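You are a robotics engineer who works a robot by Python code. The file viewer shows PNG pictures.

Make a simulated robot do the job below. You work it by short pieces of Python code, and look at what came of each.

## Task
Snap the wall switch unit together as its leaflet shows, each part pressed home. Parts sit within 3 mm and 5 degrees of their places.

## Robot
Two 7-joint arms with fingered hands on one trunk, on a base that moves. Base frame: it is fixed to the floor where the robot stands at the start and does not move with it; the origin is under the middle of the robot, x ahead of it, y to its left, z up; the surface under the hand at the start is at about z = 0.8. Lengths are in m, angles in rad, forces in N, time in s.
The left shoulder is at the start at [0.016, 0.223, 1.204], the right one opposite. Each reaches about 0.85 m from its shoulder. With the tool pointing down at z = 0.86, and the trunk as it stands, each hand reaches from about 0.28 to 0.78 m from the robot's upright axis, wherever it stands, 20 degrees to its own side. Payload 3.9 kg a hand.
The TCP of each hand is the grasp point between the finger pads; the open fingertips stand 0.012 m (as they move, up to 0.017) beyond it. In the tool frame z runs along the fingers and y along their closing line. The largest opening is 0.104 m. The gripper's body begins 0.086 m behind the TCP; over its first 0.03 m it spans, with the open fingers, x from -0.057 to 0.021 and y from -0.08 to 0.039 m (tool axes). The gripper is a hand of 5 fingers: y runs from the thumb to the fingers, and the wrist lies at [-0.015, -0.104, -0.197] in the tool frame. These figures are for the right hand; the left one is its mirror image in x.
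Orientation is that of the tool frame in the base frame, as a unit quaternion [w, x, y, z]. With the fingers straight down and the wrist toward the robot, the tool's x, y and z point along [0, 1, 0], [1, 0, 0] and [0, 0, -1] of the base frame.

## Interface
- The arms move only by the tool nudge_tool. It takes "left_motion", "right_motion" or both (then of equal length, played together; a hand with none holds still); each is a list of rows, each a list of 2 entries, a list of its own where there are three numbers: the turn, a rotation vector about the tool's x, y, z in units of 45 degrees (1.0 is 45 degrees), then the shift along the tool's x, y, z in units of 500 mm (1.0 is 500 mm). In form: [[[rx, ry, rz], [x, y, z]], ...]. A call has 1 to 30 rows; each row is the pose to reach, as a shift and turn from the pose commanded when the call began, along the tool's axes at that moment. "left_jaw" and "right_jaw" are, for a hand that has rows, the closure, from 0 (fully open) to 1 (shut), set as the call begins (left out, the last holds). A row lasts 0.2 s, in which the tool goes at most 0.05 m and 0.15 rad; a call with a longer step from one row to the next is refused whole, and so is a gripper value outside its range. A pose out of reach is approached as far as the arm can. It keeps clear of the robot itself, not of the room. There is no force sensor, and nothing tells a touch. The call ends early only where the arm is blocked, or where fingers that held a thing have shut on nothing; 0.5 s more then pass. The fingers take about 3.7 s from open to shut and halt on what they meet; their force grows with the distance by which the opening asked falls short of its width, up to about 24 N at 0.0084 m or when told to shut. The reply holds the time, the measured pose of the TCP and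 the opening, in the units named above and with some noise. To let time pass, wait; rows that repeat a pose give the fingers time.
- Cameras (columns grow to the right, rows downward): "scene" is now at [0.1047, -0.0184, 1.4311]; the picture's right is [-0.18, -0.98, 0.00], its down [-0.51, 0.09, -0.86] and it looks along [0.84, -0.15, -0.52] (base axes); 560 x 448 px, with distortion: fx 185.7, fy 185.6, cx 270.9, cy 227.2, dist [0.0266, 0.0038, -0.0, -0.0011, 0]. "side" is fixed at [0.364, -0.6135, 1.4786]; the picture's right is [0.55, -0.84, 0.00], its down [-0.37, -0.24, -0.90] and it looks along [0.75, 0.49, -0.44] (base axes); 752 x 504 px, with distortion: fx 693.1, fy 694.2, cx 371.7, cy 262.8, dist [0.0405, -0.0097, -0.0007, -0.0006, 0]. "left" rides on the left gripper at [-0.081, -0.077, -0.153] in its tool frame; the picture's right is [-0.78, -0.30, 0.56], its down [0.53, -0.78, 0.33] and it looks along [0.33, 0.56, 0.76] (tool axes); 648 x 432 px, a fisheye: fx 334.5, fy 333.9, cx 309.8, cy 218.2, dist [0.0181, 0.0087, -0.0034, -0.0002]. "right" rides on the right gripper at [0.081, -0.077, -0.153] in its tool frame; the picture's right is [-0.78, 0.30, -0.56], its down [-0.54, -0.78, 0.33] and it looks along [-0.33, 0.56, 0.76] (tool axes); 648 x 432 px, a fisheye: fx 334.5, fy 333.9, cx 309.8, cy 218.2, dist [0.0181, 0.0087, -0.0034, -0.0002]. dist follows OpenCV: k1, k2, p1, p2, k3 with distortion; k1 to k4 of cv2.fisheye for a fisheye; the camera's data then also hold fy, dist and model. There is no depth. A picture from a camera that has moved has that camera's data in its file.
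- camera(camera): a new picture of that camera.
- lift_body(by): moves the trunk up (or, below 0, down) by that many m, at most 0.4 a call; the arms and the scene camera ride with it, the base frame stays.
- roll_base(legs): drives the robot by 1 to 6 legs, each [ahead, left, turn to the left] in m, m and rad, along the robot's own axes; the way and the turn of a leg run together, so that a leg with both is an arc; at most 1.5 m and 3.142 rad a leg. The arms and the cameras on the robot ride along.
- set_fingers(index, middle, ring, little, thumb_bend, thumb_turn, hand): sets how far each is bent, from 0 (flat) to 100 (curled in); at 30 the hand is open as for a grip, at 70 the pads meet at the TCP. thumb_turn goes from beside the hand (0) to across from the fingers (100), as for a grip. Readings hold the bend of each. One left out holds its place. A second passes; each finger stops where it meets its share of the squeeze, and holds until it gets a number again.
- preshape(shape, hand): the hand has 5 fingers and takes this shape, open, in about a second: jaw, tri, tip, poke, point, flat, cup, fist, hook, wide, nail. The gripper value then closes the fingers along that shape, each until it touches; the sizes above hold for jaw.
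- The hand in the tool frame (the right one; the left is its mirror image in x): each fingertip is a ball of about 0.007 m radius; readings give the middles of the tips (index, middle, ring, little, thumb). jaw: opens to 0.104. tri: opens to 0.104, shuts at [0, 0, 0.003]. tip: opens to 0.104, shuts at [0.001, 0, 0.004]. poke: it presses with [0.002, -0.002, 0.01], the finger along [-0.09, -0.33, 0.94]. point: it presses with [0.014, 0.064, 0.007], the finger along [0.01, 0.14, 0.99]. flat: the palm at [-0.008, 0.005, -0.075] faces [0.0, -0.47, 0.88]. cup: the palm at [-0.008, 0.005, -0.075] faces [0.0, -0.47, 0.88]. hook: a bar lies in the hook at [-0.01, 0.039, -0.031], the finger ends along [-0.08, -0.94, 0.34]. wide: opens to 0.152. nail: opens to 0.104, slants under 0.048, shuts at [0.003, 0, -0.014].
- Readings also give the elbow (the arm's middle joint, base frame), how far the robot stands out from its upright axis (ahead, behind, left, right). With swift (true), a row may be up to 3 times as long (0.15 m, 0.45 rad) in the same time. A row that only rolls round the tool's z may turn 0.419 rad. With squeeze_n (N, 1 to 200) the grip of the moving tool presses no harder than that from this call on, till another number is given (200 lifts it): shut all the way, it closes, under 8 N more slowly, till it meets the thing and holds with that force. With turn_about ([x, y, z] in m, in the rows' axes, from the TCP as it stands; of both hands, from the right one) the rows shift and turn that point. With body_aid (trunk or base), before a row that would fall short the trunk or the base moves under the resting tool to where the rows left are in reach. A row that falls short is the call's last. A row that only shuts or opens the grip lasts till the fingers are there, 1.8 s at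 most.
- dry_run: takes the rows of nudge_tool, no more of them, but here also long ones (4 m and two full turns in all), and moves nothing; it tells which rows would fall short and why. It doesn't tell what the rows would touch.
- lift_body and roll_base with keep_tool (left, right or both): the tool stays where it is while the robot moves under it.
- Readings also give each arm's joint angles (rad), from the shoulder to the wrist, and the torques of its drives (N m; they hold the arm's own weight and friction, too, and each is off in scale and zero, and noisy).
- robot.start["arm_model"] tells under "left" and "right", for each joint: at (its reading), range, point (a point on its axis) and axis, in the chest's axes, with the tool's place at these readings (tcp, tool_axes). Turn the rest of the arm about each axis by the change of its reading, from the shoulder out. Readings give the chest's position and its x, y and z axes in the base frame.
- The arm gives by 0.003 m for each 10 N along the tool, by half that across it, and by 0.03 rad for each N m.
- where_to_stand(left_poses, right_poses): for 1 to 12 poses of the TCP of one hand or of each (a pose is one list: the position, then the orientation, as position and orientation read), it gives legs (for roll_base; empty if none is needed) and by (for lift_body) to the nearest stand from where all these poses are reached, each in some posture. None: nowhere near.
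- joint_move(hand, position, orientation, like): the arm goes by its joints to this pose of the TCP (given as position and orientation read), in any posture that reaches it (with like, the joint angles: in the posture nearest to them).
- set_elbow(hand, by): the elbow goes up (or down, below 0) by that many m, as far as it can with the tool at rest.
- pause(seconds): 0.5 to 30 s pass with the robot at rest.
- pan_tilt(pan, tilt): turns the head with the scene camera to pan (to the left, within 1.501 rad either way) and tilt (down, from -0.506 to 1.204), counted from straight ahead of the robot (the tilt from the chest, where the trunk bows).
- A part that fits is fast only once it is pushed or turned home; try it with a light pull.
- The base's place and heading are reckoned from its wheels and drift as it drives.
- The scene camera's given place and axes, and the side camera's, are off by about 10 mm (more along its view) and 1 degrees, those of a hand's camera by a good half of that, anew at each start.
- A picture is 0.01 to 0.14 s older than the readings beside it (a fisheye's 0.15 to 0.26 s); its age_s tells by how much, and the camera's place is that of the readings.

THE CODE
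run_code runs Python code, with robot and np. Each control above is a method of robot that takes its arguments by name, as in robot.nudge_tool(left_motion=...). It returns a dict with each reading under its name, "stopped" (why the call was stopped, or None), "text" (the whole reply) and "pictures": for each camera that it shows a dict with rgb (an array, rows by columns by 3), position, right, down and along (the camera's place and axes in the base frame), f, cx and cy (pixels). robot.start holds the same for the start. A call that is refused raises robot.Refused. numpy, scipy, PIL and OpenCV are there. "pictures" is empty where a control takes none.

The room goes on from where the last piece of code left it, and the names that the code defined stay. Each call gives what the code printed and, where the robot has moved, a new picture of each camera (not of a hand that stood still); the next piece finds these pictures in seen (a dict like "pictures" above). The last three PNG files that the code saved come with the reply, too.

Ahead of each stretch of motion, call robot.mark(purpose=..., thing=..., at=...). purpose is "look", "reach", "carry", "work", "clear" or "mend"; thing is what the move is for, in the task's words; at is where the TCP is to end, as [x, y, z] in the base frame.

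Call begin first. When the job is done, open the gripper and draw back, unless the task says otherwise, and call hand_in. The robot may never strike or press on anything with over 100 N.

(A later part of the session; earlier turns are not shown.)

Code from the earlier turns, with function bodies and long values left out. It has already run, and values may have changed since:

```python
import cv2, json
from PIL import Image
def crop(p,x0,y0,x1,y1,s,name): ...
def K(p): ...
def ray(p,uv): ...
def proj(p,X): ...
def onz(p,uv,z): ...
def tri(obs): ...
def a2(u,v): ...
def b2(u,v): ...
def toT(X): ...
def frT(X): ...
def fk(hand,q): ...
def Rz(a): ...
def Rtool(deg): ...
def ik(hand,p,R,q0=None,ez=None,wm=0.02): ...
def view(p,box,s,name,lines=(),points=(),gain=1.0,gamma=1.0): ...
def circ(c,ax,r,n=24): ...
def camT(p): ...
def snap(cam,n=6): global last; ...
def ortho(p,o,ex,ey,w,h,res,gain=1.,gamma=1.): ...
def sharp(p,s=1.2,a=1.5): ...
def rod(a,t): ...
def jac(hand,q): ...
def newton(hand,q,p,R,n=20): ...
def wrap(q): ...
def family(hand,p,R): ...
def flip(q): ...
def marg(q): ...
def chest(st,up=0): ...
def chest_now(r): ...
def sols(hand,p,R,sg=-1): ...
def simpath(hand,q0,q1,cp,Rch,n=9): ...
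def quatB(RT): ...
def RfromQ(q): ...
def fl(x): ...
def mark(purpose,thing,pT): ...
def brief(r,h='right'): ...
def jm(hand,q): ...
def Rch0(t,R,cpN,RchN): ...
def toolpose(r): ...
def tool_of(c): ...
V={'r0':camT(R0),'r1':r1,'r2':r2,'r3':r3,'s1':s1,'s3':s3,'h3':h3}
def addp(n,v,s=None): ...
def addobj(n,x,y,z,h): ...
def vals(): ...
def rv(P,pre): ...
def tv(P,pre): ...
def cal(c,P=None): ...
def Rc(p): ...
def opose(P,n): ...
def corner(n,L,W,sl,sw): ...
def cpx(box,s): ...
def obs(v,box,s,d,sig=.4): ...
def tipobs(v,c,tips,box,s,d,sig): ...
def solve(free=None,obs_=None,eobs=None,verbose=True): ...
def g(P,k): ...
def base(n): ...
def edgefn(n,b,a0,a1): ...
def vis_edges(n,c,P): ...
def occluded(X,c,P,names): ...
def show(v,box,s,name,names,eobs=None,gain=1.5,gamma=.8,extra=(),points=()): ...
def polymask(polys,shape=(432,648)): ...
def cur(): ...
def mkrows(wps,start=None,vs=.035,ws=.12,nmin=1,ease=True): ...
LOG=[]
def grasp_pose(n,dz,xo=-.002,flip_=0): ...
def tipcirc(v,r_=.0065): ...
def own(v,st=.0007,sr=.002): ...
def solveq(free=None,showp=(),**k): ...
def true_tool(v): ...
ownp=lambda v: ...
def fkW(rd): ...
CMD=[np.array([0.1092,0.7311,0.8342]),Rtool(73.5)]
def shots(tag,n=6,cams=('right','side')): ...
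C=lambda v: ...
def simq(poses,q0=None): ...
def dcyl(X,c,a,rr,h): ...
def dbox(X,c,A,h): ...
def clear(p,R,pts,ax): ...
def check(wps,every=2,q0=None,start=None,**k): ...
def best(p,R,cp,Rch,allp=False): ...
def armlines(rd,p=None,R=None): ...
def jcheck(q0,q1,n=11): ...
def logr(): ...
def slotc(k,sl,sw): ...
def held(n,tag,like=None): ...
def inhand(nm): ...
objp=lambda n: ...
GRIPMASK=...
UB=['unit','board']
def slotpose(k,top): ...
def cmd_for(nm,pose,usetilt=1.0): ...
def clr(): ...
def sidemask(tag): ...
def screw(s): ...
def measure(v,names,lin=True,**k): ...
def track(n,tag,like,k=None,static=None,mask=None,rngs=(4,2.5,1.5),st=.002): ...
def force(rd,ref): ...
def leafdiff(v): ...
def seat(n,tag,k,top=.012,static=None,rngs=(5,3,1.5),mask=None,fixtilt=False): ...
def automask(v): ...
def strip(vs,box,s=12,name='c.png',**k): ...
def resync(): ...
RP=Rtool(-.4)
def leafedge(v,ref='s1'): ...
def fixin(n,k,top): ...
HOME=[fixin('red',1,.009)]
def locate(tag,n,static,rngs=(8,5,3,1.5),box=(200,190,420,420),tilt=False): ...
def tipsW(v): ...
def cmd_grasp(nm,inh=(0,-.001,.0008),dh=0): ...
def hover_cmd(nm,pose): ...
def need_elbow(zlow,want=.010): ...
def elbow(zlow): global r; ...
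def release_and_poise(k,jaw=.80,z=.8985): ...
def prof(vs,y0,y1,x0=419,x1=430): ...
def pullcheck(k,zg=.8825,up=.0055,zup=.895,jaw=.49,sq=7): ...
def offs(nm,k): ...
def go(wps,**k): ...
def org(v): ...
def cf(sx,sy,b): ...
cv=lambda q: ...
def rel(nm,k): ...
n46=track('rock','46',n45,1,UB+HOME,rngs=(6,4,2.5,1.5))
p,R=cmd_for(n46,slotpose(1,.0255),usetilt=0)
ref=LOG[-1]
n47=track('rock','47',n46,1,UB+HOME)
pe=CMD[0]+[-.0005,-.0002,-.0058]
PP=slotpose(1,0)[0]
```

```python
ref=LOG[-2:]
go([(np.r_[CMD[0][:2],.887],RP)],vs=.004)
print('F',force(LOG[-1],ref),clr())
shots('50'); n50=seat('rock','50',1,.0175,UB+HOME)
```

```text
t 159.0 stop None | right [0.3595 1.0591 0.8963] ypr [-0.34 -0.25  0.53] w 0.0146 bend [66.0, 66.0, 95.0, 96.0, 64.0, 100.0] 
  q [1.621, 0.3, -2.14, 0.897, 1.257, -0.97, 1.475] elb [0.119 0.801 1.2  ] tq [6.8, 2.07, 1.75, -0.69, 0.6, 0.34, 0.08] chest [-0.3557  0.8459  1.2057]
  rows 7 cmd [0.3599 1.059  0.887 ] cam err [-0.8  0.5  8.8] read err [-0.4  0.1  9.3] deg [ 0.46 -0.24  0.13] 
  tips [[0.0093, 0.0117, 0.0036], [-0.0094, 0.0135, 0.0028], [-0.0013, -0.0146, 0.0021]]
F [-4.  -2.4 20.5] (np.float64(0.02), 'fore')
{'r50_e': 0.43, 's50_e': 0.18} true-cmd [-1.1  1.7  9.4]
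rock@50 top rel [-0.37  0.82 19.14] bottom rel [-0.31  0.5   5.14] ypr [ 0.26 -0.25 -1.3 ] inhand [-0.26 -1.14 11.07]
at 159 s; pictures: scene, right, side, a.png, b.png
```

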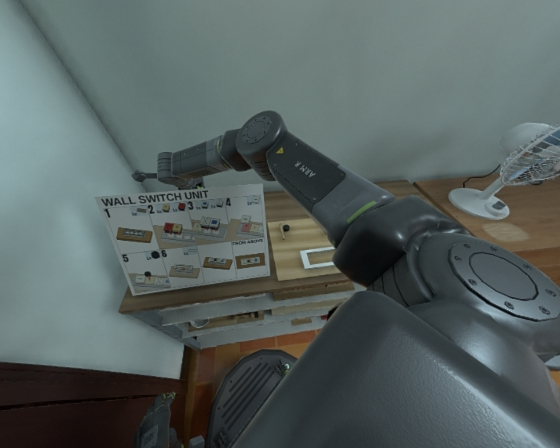

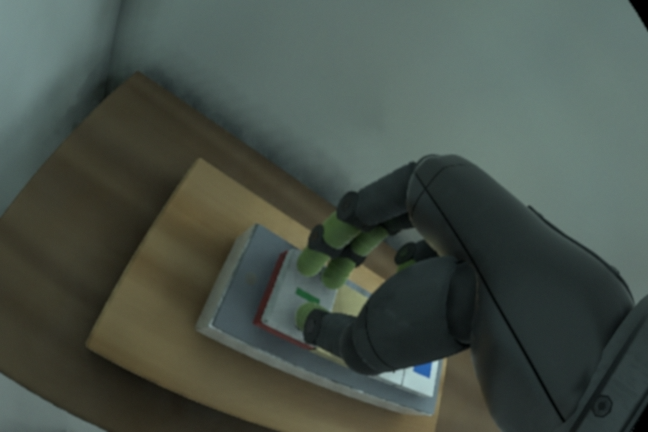

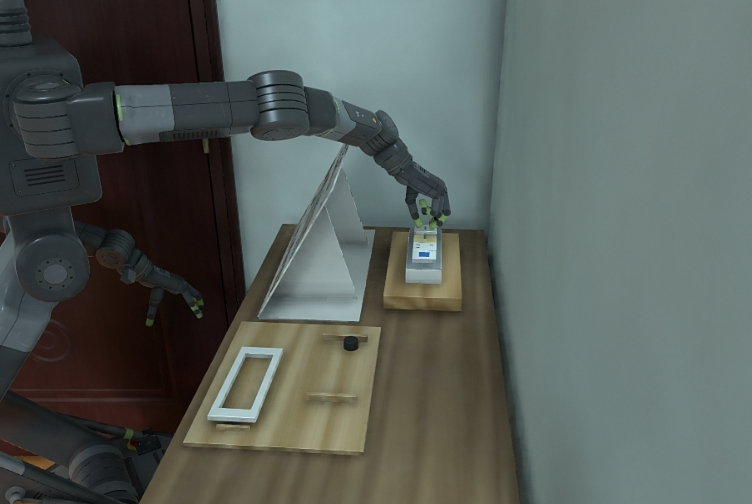

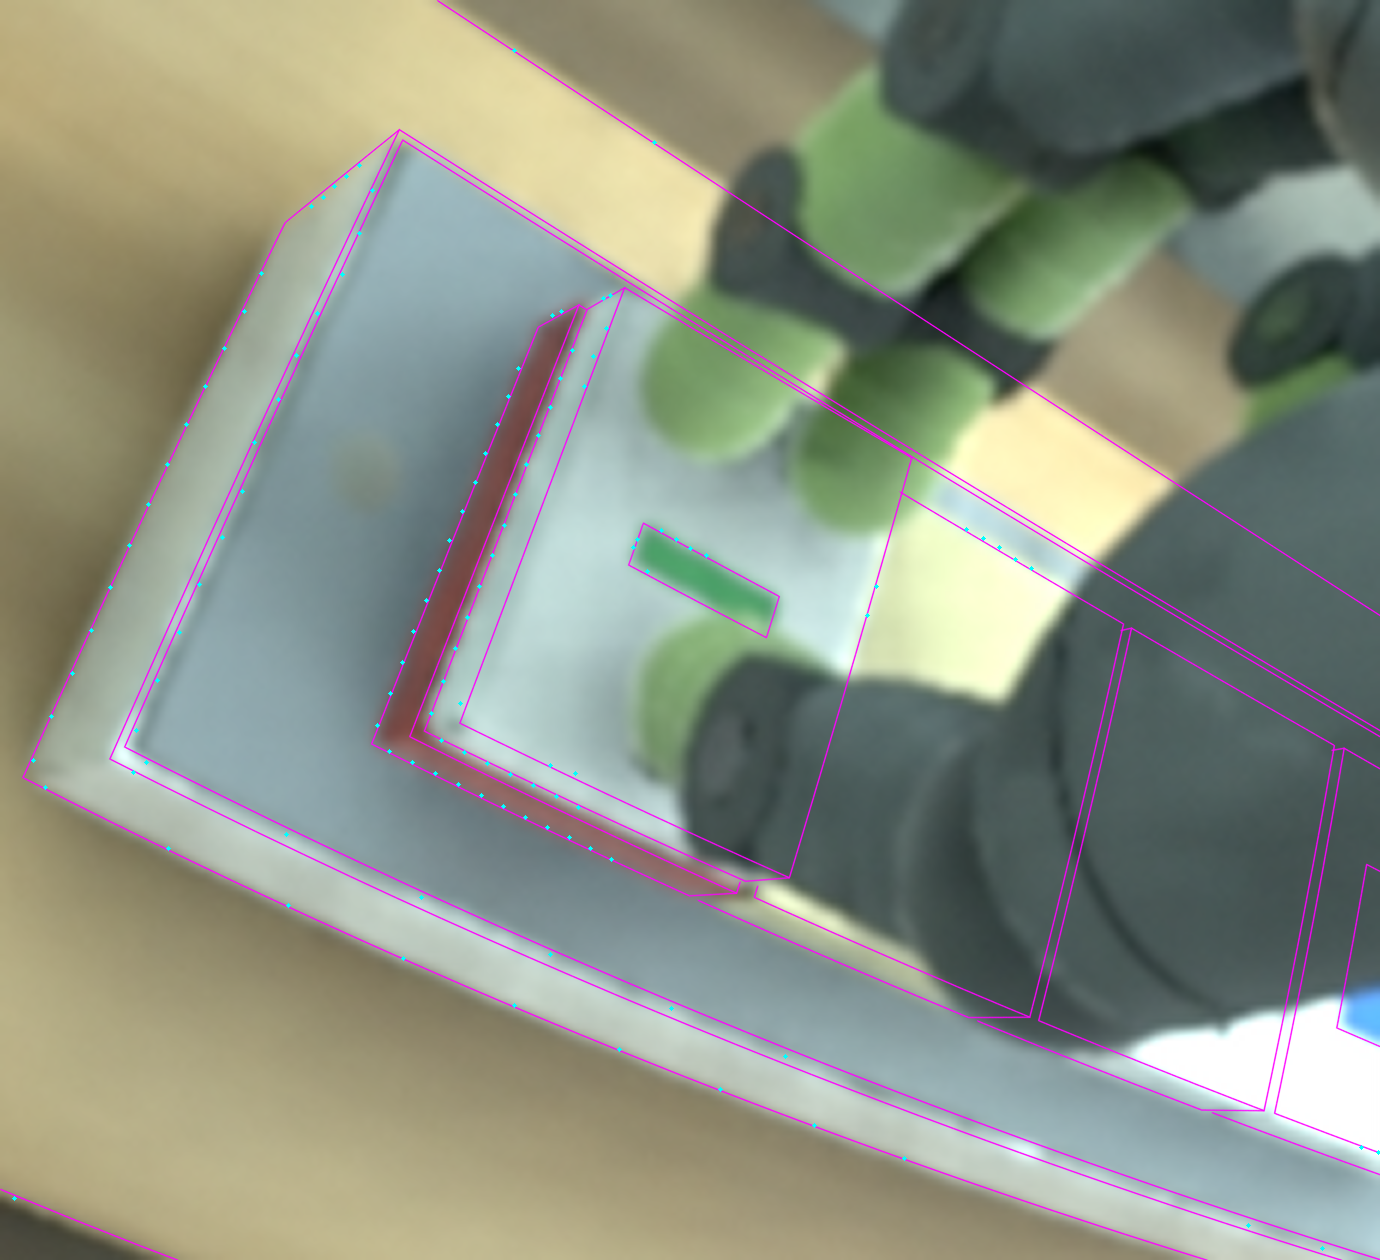

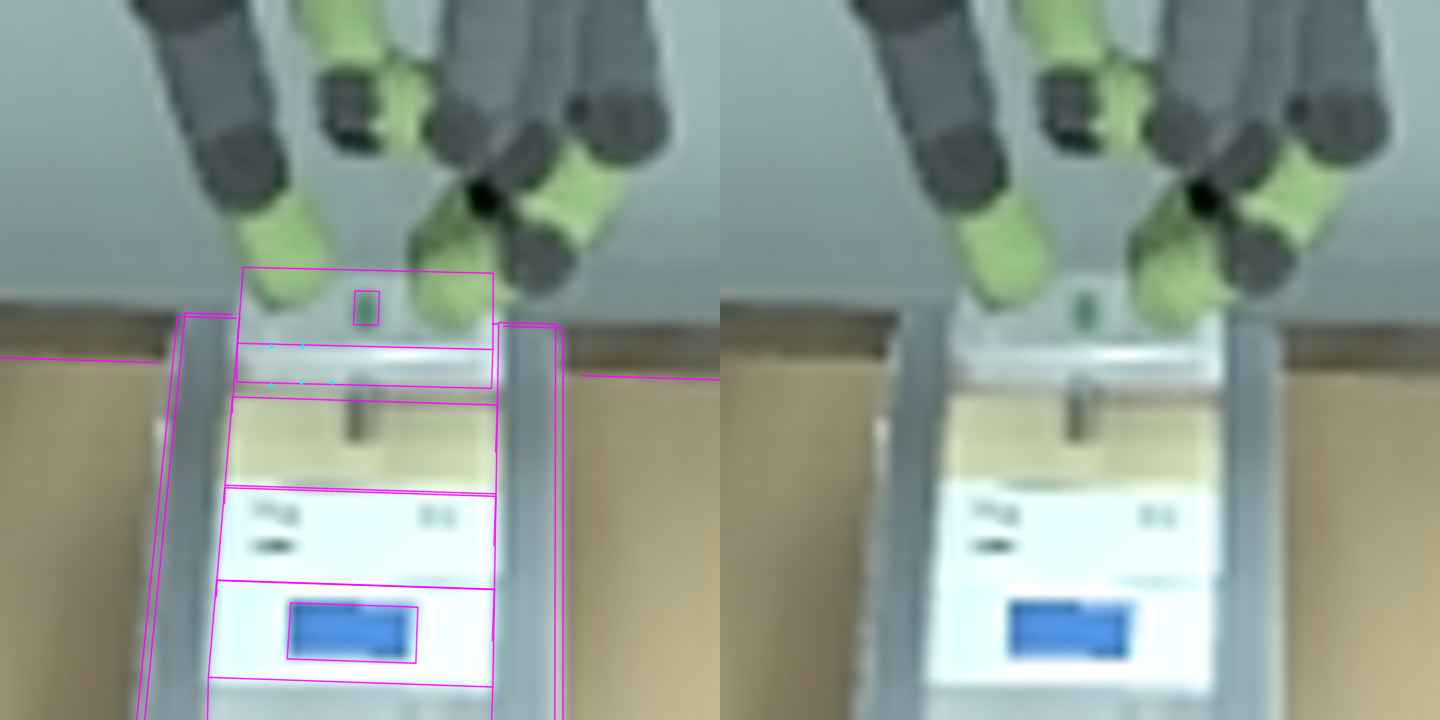

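```python
mark('work','rocker',np.r_[slotpose(1,0)[0][:2],.8925])
xy=slotpose(1,0)[0][:2]+[.0025,-.0008]
go([(np.r_[xy,.904],RP)],nmin=2)
go([tuple(CMD)],jaw=.50)
rf=LOG[-2:]
go([(np.r_[xy,.8885],RP)],nmin=3)
shots('51'); n51=seat('rock','51',1,.019,UB+HOME)
```

```text
t 159.9 stop None | right [0.36   1.0601 0.8994] ypr [-0.34  0.   -0.  ] w 0.0117 bend [66.0, 66.0, 96.0, 97.0, 66.0, 100.0] 
  q [1.637, 0.309, -2.136, 0.925, 1.251, -0.991, 1.48] elb [0.116 0.8   1.209] tq [19.77, 3.19, 5.05, -2.85, -0.6, 0.25, 0.21] chest [-0.3508  0.8467  1.2048]
  rows 2 cmd [0.3606 1.059  0.904 ] cam err [-3.1 -0.  -3.4] read err [-0.6  1.1 -4.6] deg [ 0.02 -0.07  0.09] 
  tips [[0.0088, 0.0131, 0.0039], [-0.0094, 0.0135, 0.0028], [-0.0003, -0.0141, 0.0025]]
t 161.1 stop None | right [0.36   1.0598 0.8994] ypr [-0.34  0.   -0.  ] w 0.0496 bend [50.0, 50.0, 95.0, 96.0, 50.0, 100.0] 
  q [1.637, 0.309, -2.136, 0.925, 1.25, -0.991, 1.482] elb [0.116 0.8   1.209] tq [19.16, 2.25, 5.23, -2.81, -0.5, 0.35, 0.18] chest [-0.3507  0.8466  1.2049]
  rows 1 cmd [0.3606 1.059  0.904 ] cam err [-3.1 -0.4 -3.5] read err [-0.7  0.8 -4.6] deg [-0.01 -0.09  0.05] 
  tips [[0.0095, 0.0331, 0.0046], [-0.0094, 0.0324, 0.0037], [-0.0015, -0.0337, 0.0029]]
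t 162.0 stop None | right [0.3618 1.0597 0.886 ] ypr [-0.34  0.   -0.  ] w 0.0496 bend [50.0, 50.0, 95.0, 96.0, 50.0, 100.0] 
  q [1.604, 0.298, -2.133, 0.89, 1.239, -0.972, 1.478] elb [0.116 0.801 1.199] tq [19.35, 2.43, 5.04, -2.59, -0.58, 0.44, 0.22] chest [-0.3506  0.8467  1.2049]
  rows 3 cmd [0.3606 1.059  0.8885] cam err [ 0.3  1.1 -3.1] read err [ 1.2  0.7 -2.5] deg [0.02 0.06 0.08] 
  tips [[0.0095, 0.0331, 0.0046], [-0.0094, 0.0324, 0.0037], [-0.0015, -0.0337, 0.0029]]
{'s51_e': 0.61, 'r51_e': 0.43} true-cmd [-0.5  1.1  0.2]
rock@51 top rel [-0.28  0.5  18.65] bottom rel [-0.26  0.49  4.65] ypr [ 0.22 -0.06 -0.03] inhand [ 0.2  -2.23  3.89]
at 162 s; pictures: scene, right, side, a.png, b.png
```

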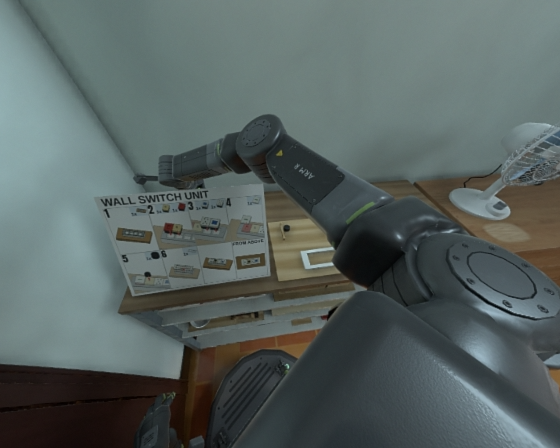

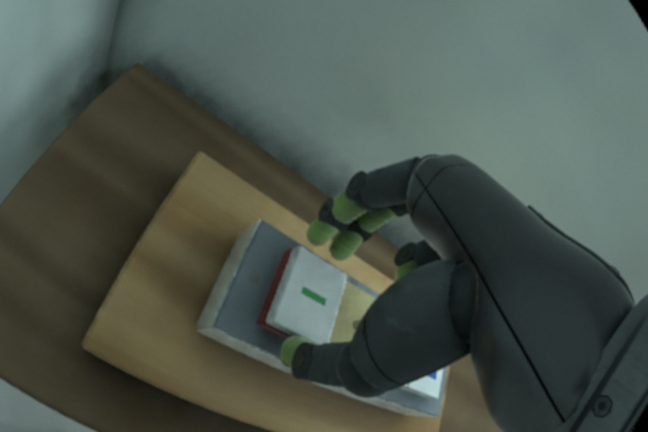

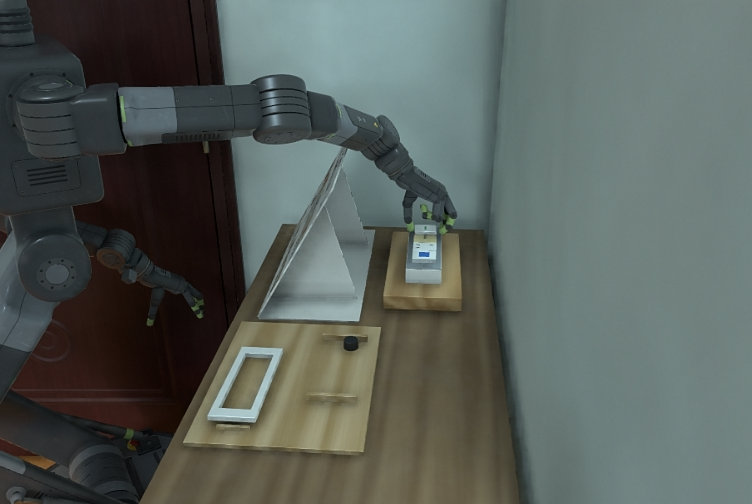

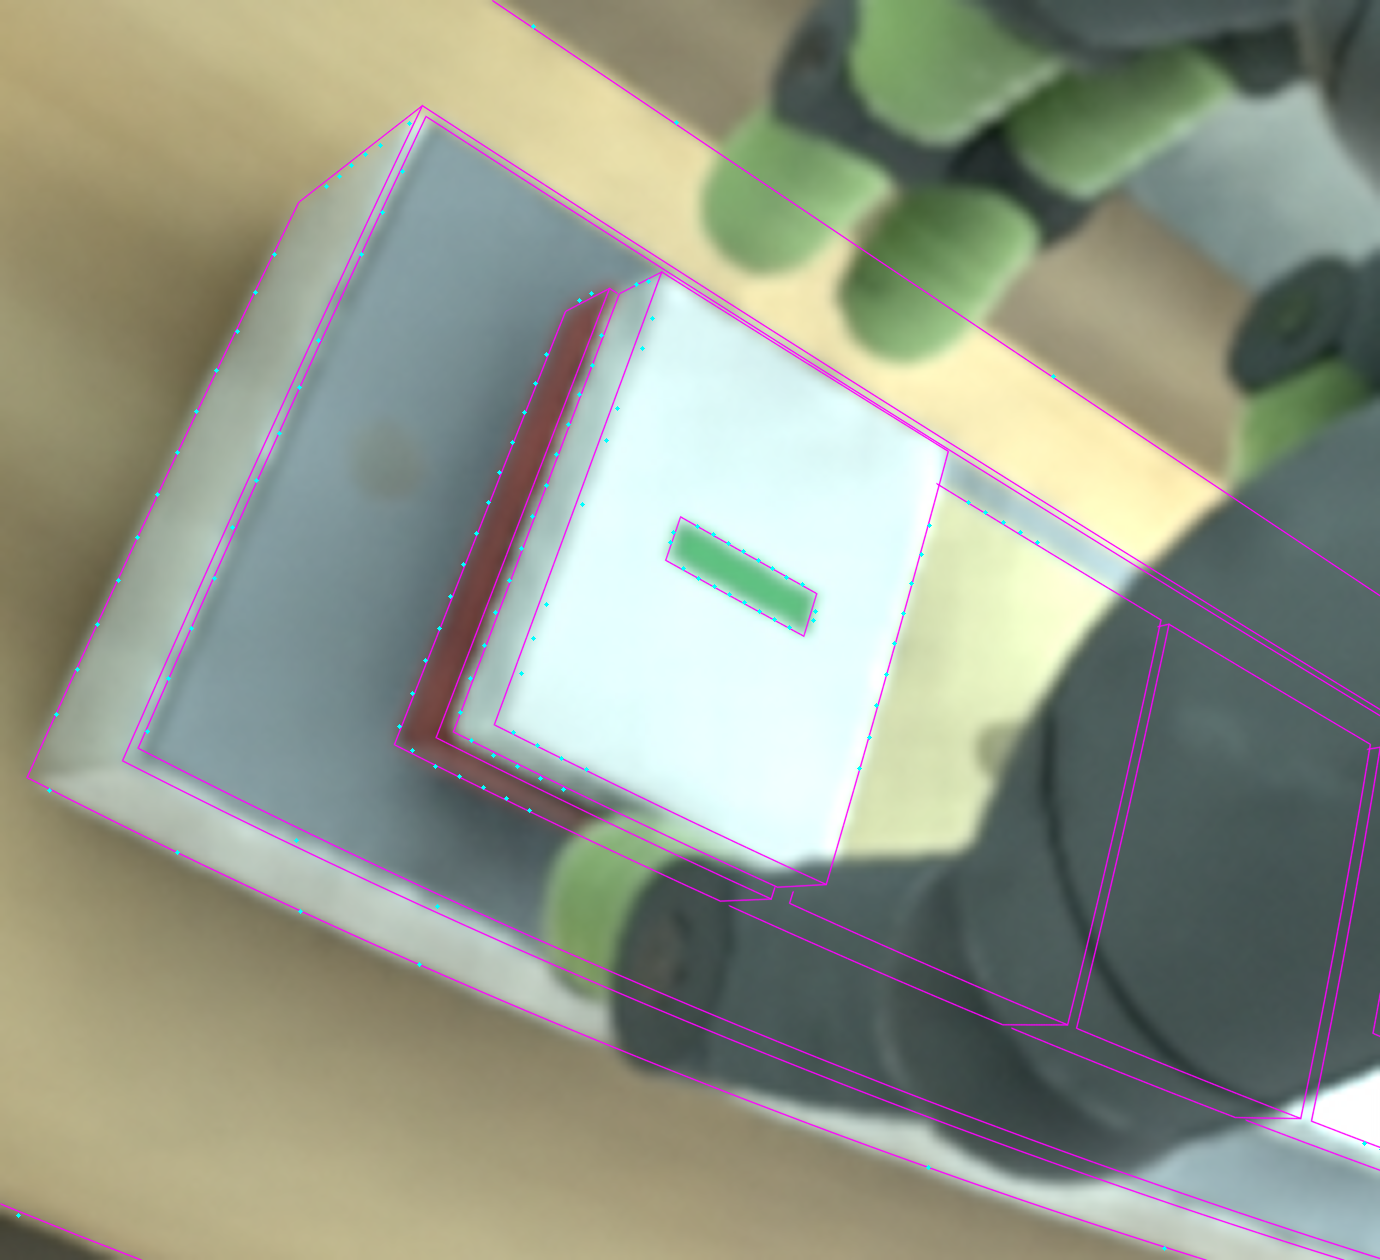

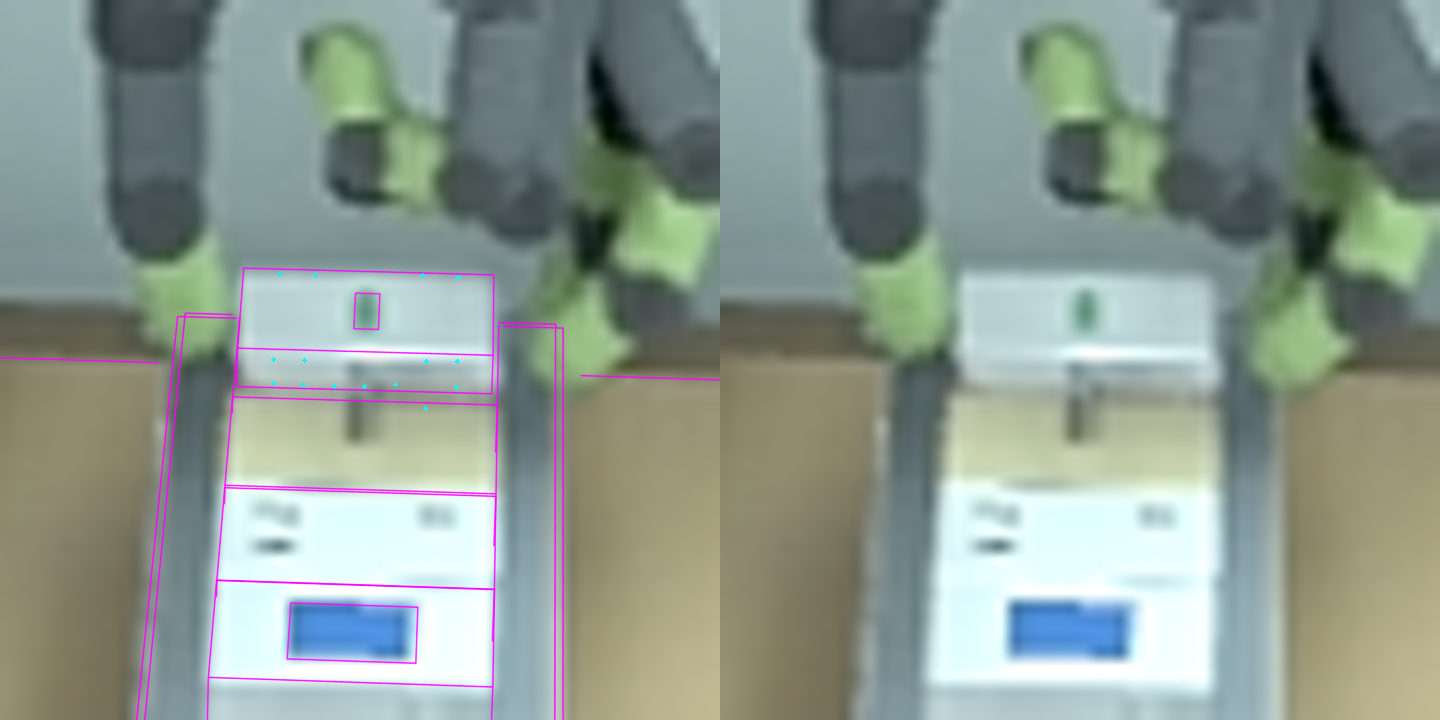

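```python
go([(CMD[0]+[-.0005,0,-.0012],RP)],jaw=1.0,sq=7)
shots('52'); n52=seat('rock','52',1,.019,UB+HOME,mask=GRIPMASK)
go([(CMD[0]+[0,0,.0038],RP)],nmin=3); print('F',force(LOG[-1],rf),force(LOG[-2],rf),force(LOG[-3],rf))
shots('53'); n53=seat('rock','53',1,.019,UB+HOME,mask=GRIPMASK)
```

```text
t 162.7 stop None | right [0.3611 1.0577 0.8856] ypr [-0.46 -0.08 -0.14] w 0.0406 bend [55.0, 55.0, 95.0, 96.0, 52.0, 100.0] 
  q [1.604, 0.3, -2.135, 0.895, 1.236, -0.97, 1.485] elb [0.116 0.801 1.199] tq [17.51, 2.18, 4.92, -2.36, -0.22, 0.15, 0.09] chest [-0.3504  0.8469  1.2049]
  rows 1 cmd [0.3601 1.059  0.8873] cam err [ 0.9  0.9 -2.3] read err [ 1.  -1.3 -1.7] deg [ 0.05 -0.08  0.02] 
  tips [[0.0091, 0.0264, 0.0057], [-0.0094, 0.026, 0.0052], [0.0001, -0.0316, 0.0029]]
{'s52_e': 0.51, 'r52_e': 0.36} true-cmd [-1.2  1.3 -2.3]
rock@52 top rel [-0.09  0.65 18.66] bottom rel [-0.02  0.42  4.66] ypr [ 0.23 -0.29 -0.91] inhand [ 0.15 -0.89  0.19]
t 164.0 stop None | right [0.3611 1.0571 0.8885] ypr [-0.23 -0.11 -0.03] w 0.0408 bend [55.0, 55.0, 100.0, 100.0, 54.0, 100.0] 
  q [1.611, 0.307, -2.131, 0.908, 1.234, -0.977, 1.487] elb [0.12  0.797 1.202] tq [18.98, 3.04, 4.99, -2.61, -0.5, 0.16, 0.14] chest [-0.3506  0.8468  1.2049]
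  rows 3 cmd [0.3601 1.059  0.8911] cam err [ 0.  -1.3 -1.5] read err [ 0.9 -1.9 -2.6] deg [-0.02 -0.11 -0.13] 
  tips [[0.0086, 0.0257, 0.0037], [-0.0083, 0.0273, 0.0043], [0.0, -0.0299, 0.0028]]
F [0.4 0.6 0.3] [1.3 0.4 1.9] [-0.4 -0.7  0.7]
{'s53_e': 0.58, 'r53_e': 0.49} true-cmd [-0.8  0.6 -2.4]
rock@53 top rel [-2.92  0.68 20.31] bottom rel [-3.33 -0.5   6.37] ypr [-5.91  1.12 -4.98] inhand [ 0.89 -4.16  2.21]
at 164 s; pictures: scene, right, side, a.png, b.png
```

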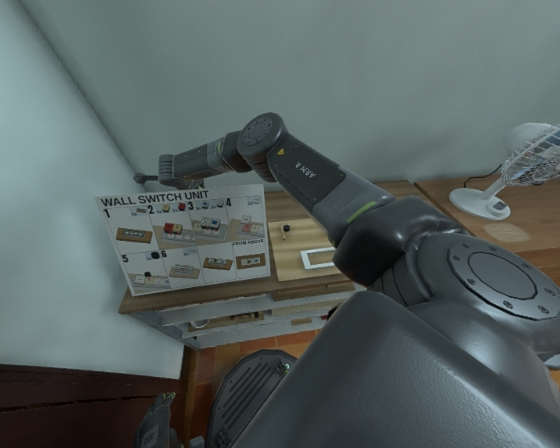

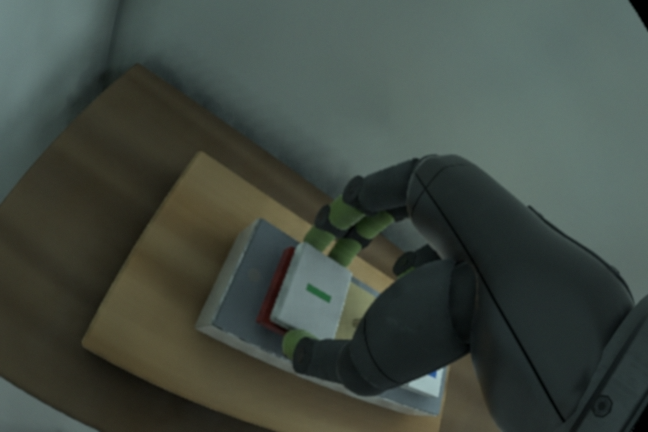

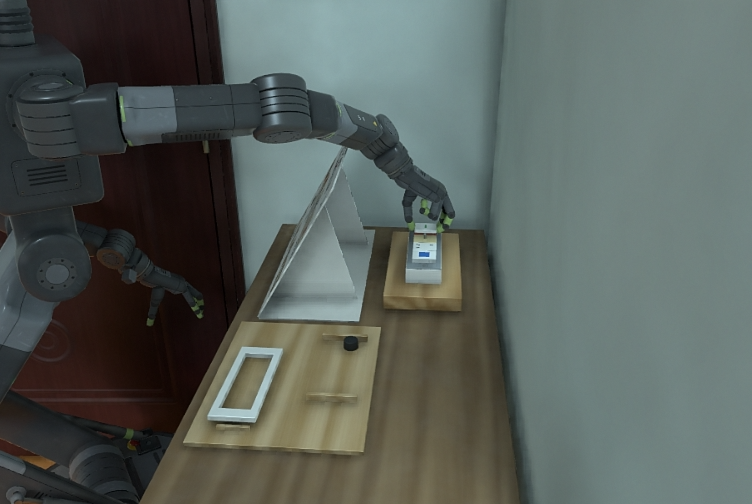

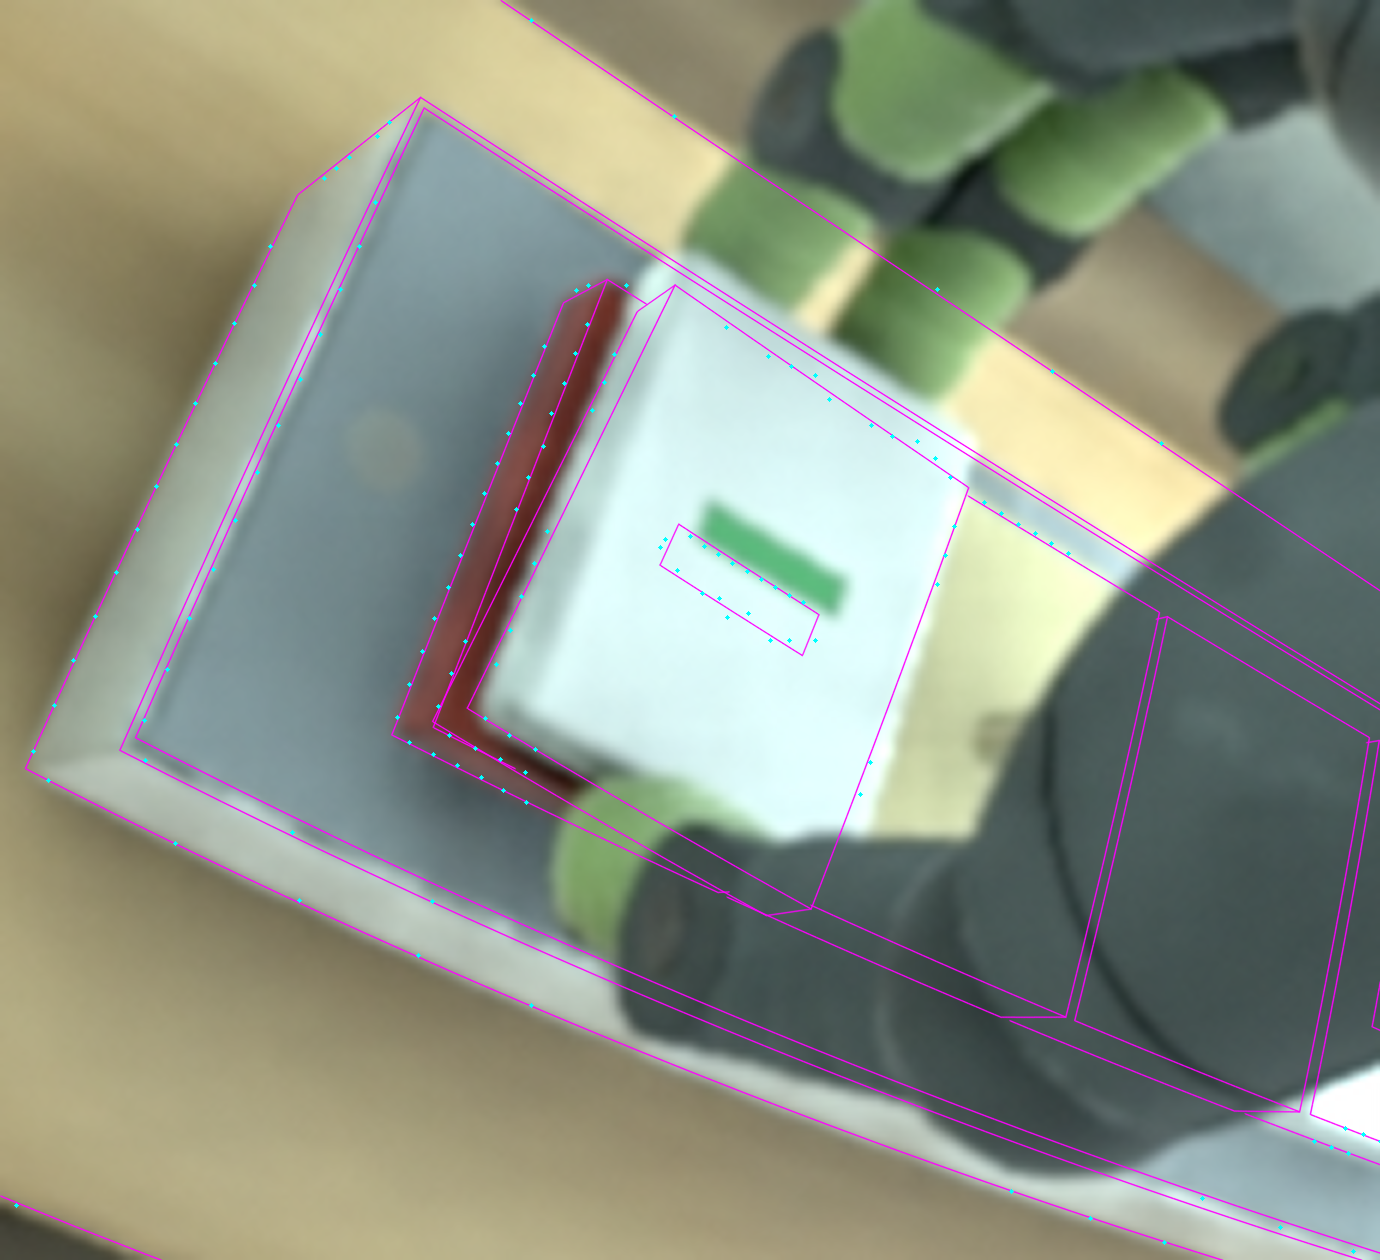

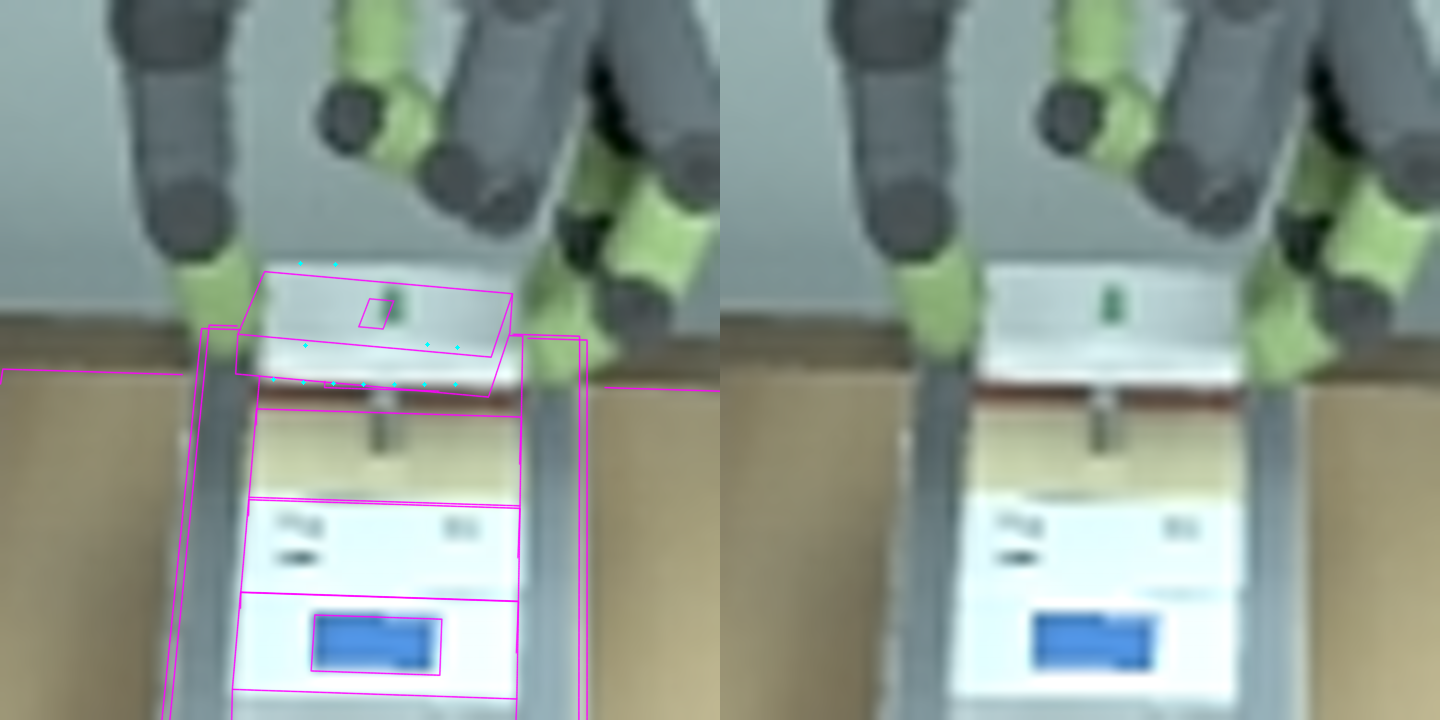

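```python
n53=track('rock','53',n52,1,UB+HOME)
box=(408,216,444,246)
ims=[view(V['s'+t],box,12,None,gain=1.3,gamma=.8) for t in ('43','48','49','50','51','52')]
Image.fromarray(np.vstack([np.hstack(ims[:3]),np.hstack(ims[3:])])).save('b.png')
for t in ('48','49','50','51','52','53'):
    im=V['s'+t]['rgb'].astype(float)[219:234,420:432]; g_=np.clip(im[...,1]-im[...,0]-np.median(im[...,1]-im[...,0])-3,0,None)
    yy,xx=np.mgrid[219:234,420:432]; us=np.array([(g_*xx).sum(),(g_*yy).sum()])/g_.sum()
    print(t,us.round(2))
# rectified views of the far side face and the front face
def rect(v,O,U,W,nu,nw,s=20):
    uu,ww=np.meshgrid(np.arange(nu*s)/s/1000,np.arange(nw*s)/s/1000); X=O+uu.reshape(-1,1)*U+ww.reshape(-1,1)*W
    uv=proj(C(v),X).reshape(*uu.shape,2).astype(np.float32); im=cv2.remap(V[v]['rgb'].astype(np.float32),uv[...,0],uv[...,1],cv2.INTER_CUBIC)
    return (255*np.clip(im*1.7/255,0,1)**.8).astype(np.uint8)
p,R=slotpose(1,0); ims=[]
for t in ('16','48','49','50','51','52'):
    a=rect('r'+t,p+R@[-.03,.0184,.025],R[:,0],-R[:,2],60,30,10)
    for z in (0,10,18): a[(25-z)*10,::8]=[255,0,255]
    ims.append(a)
Image.fromarray(np.vstack([np.hstack(ims[0:2]),np.hstack(ims[2:4]),np.hstack(ims[4:])])).save('c.png')
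```

```text
{'s53_e': 0.19, 'r53_e': 0.35} true-cmd [-0.8  0.5 -2.4]
rock@53 top rel [ 0.   -0.11 22.46] bottom rel [-0.16 -0.24  8.46] ypr [-0.28  0.66 -0.55] inhand [ 0.14 -1.16  0.05]
48 [424.92 227.17]
49 [425.62 222.87]
50 [423.66 224.35]
51 [425.08 227.81]
52 [424.99 227.77]
53 [425.29 226.11]
at 164 s; pictures: a.png, b.png, c.png
```

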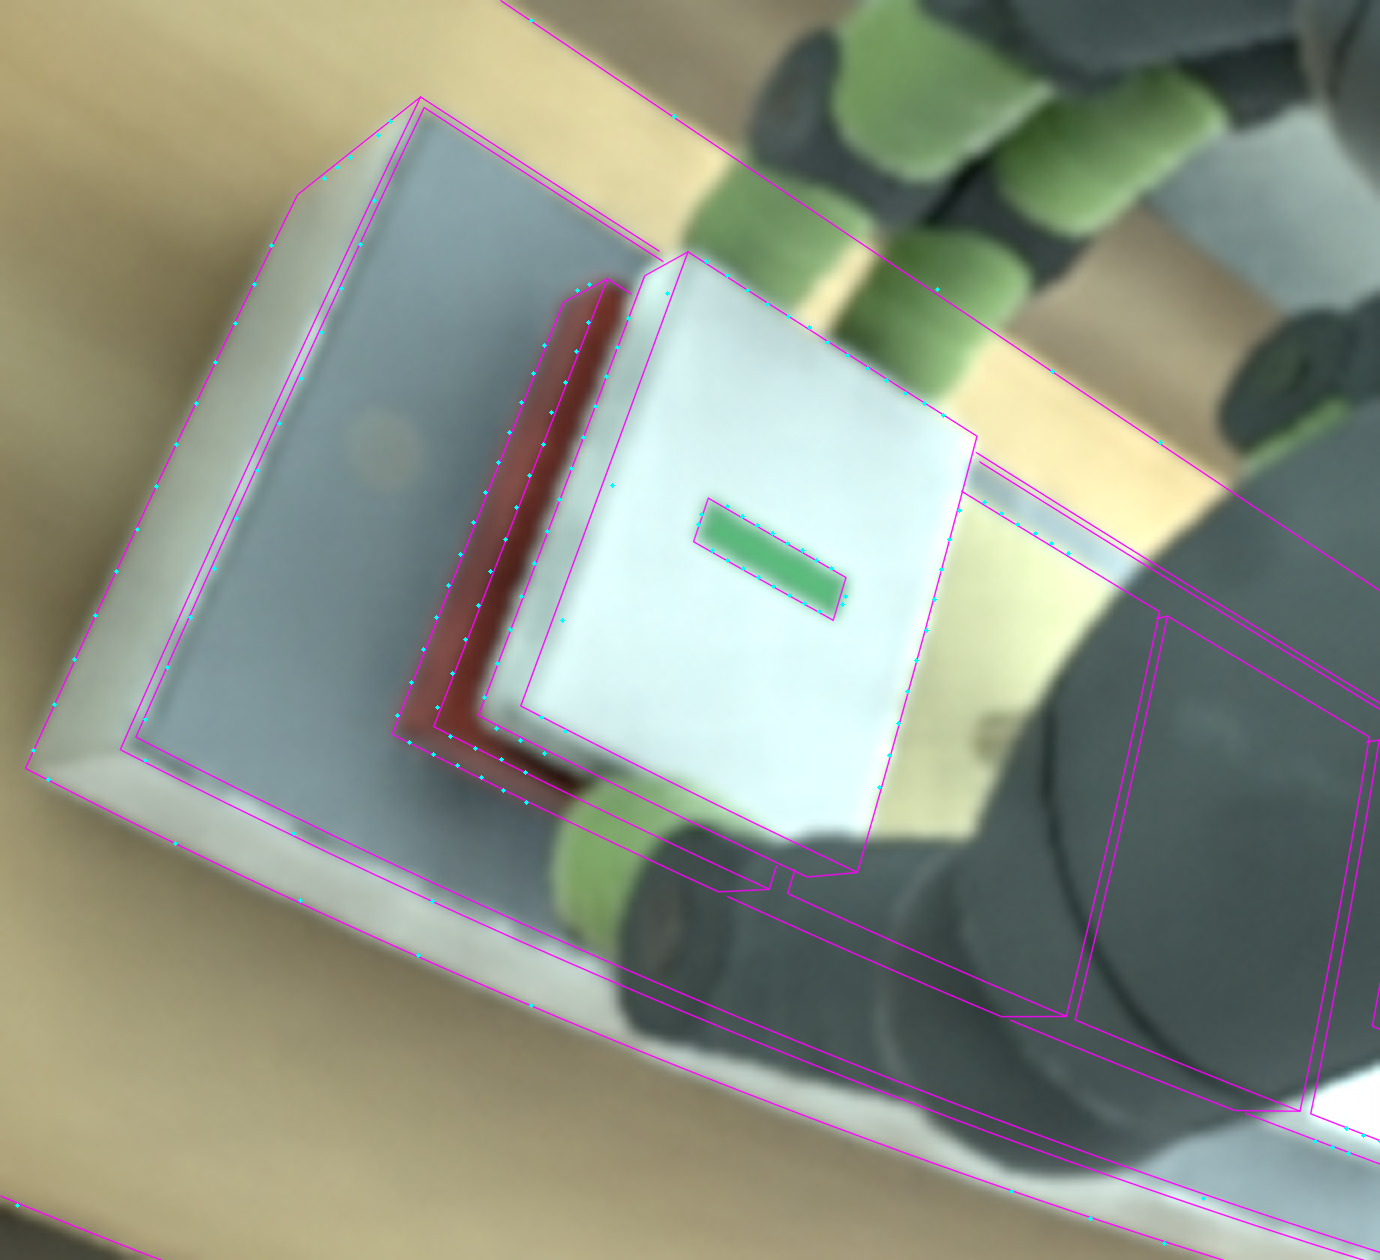

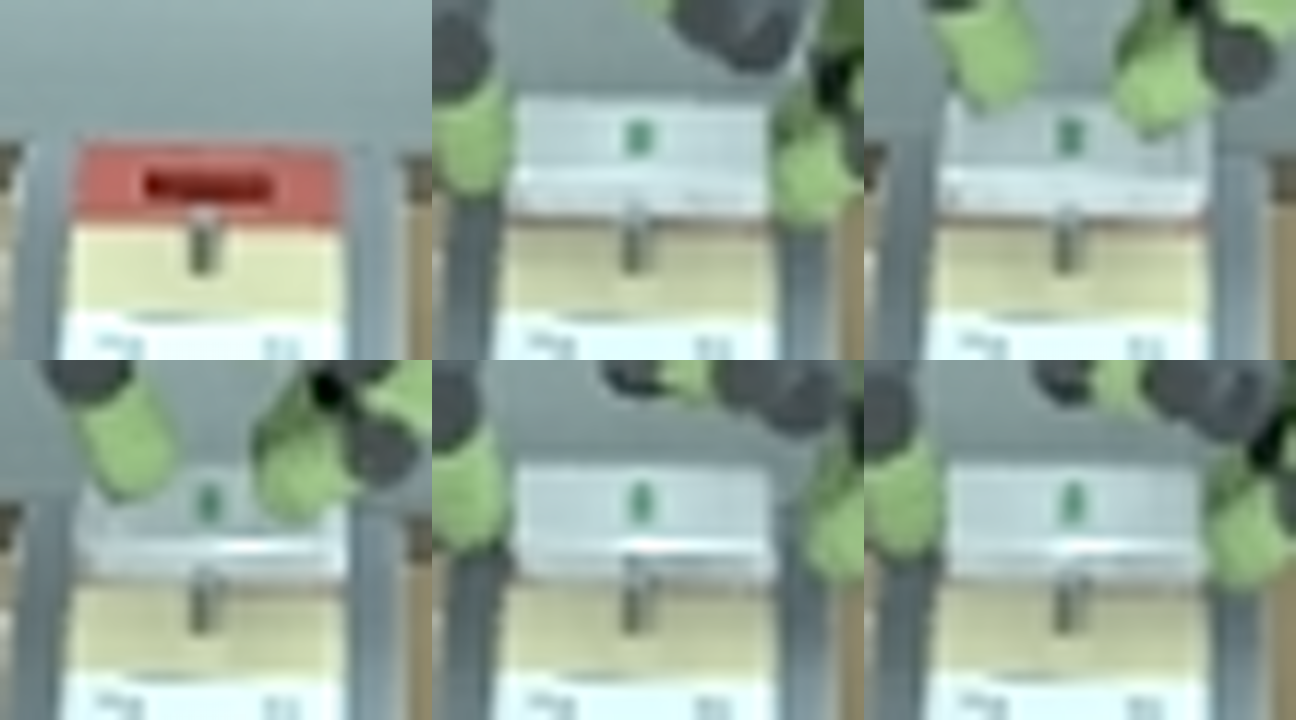

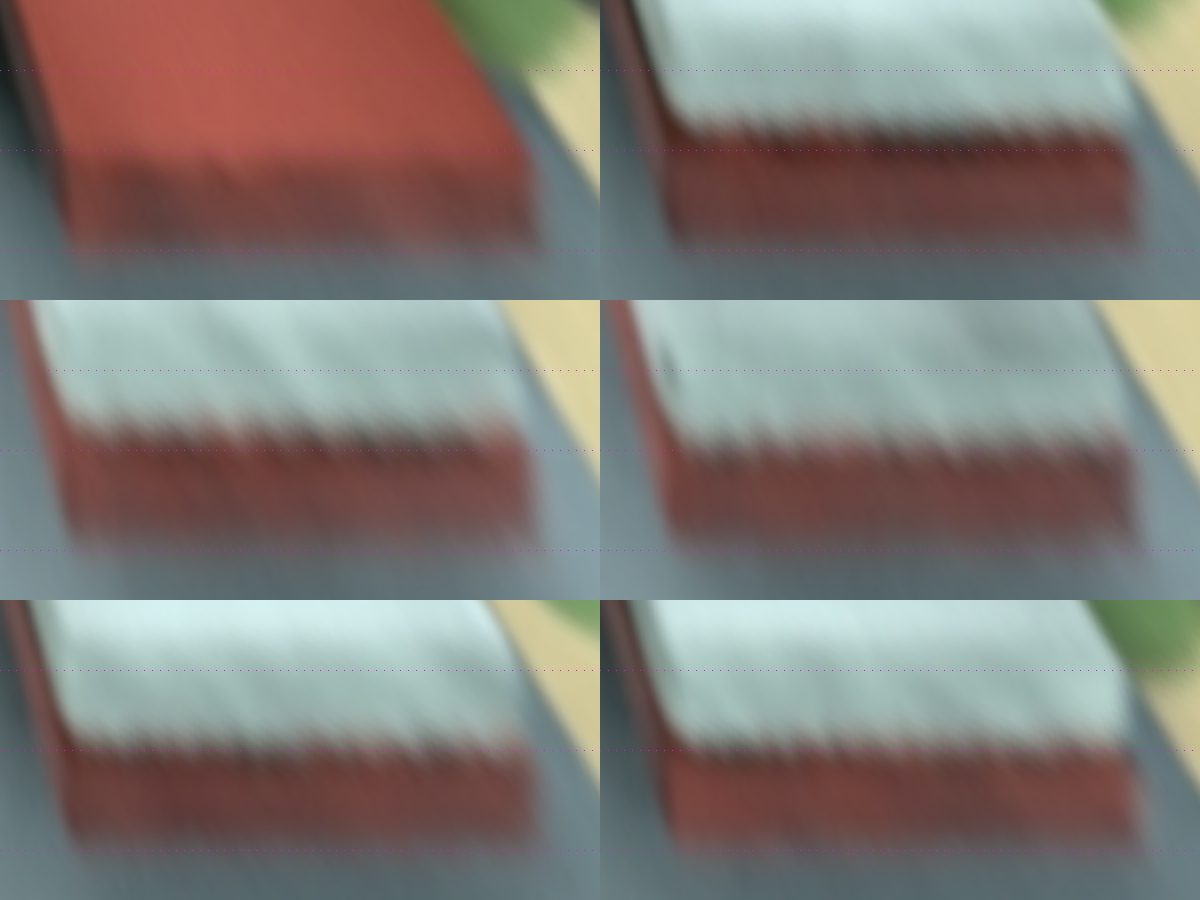

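```python
p0=CMD[0].copy()
mark('mend','rocker',p0+[0,0,-.003])
go([(p0+[0,0,.016],RP)],nmin=3)
shots('54'); n54=track('rock','54',n53,1,UB+HOME)
p,R=cmd_for(n54,slotpose(1,.0255),usetilt=0); p[1]+=.0003; print(p-CMD[0],p-p0)
go([(p,R)],nmin=3); ref=LOG[-1]; print(clr())
shots('55'); n55=track('rock','55',n54,1,UB+HOME)
```

```text
t 165.2 stop None | right [0.3584 1.0587 0.9028] ypr [-0.46 -0.11 -0.03] w 0.0408 bend [55.0, 55.0, 100.0, 100.0, 54.0, 100.0] 
  q [1.639, 0.318, -2.119, 0.935, 1.237, -1.004, 1.48] elb [0.119 0.794 1.212] tq [19.38, 2.1, 5.63, -2.95, -0.45, 0.32, 0.14] chest [-0.3506  0.8467  1.2049]
  rows 3 cmd [0.3601 1.059  0.9071] cam err [-2.5  0.5 -2.7] read err [-1.7 -0.3 -4.3] deg [-0.07 -0.12 -0.  ] 
  tips [[0.0086, 0.0257, 0.0037], [-0.0083, 0.0273, 0.0043], [0.0, -0.0299, 0.0028]]
{'s54_e': 0.22, 'r54_e': 0.46} true-cmd [-2.1  1.2 -4. ]
rock@54 top rel [-1.63  0.85 37.71] bottom rel [-1.93  0.72 23.71] ypr [ 0.05  1.22 -0.55] inhand [ 0.43 -1.51 -0.73]
[ 0.0016 -0.0005 -0.0122] [ 0.0016 -0.0005  0.0038]
t 166.1 stop None | right [0.3607 1.0594 0.8909] ypr [-0.23 -0.25  0.06] w 0.0408 bend [55.0, 55.0, 100.0, 100.0, 54.0, 100.0] 
  q [1.611, 0.307, -2.115, 0.904, 1.23, -0.988, 1.475] elb [0.116 0.798 1.2  ] tq [19.44, 2.33, 5.04, -2.62, -0.6, 0.44, 0.23] chest [-0.3506  0.8467  1.2049]
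  rows 3 cmd [0.3617 1.0584 0.8949] cam err [-0.9  0.2 -2.2] read err [-1.1  0.9 -4. ] deg [-0.11 -0.03  0.16] 
  tips [[0.0086, 0.0257, 0.0037], [-0.0083, 0.0273, 0.0043], [0.0, -0.0299, 0.0028]]
(np.float64(0.017), 'fore')
{'s55_e': 0.36, 'r55_e': 0.45} true-cmd [-1.9  1.4 -0.2]
rock@55 top rel [ 1.16 -0.46 27.27] bottom rel [ 1.18 -0.92 13.28] ypr [ 0.05 -0.1  -1.86] inhand [-0.55 -0.58  1.29]
at 166 s; pictures: scene, right, side, a.png, b.png
```

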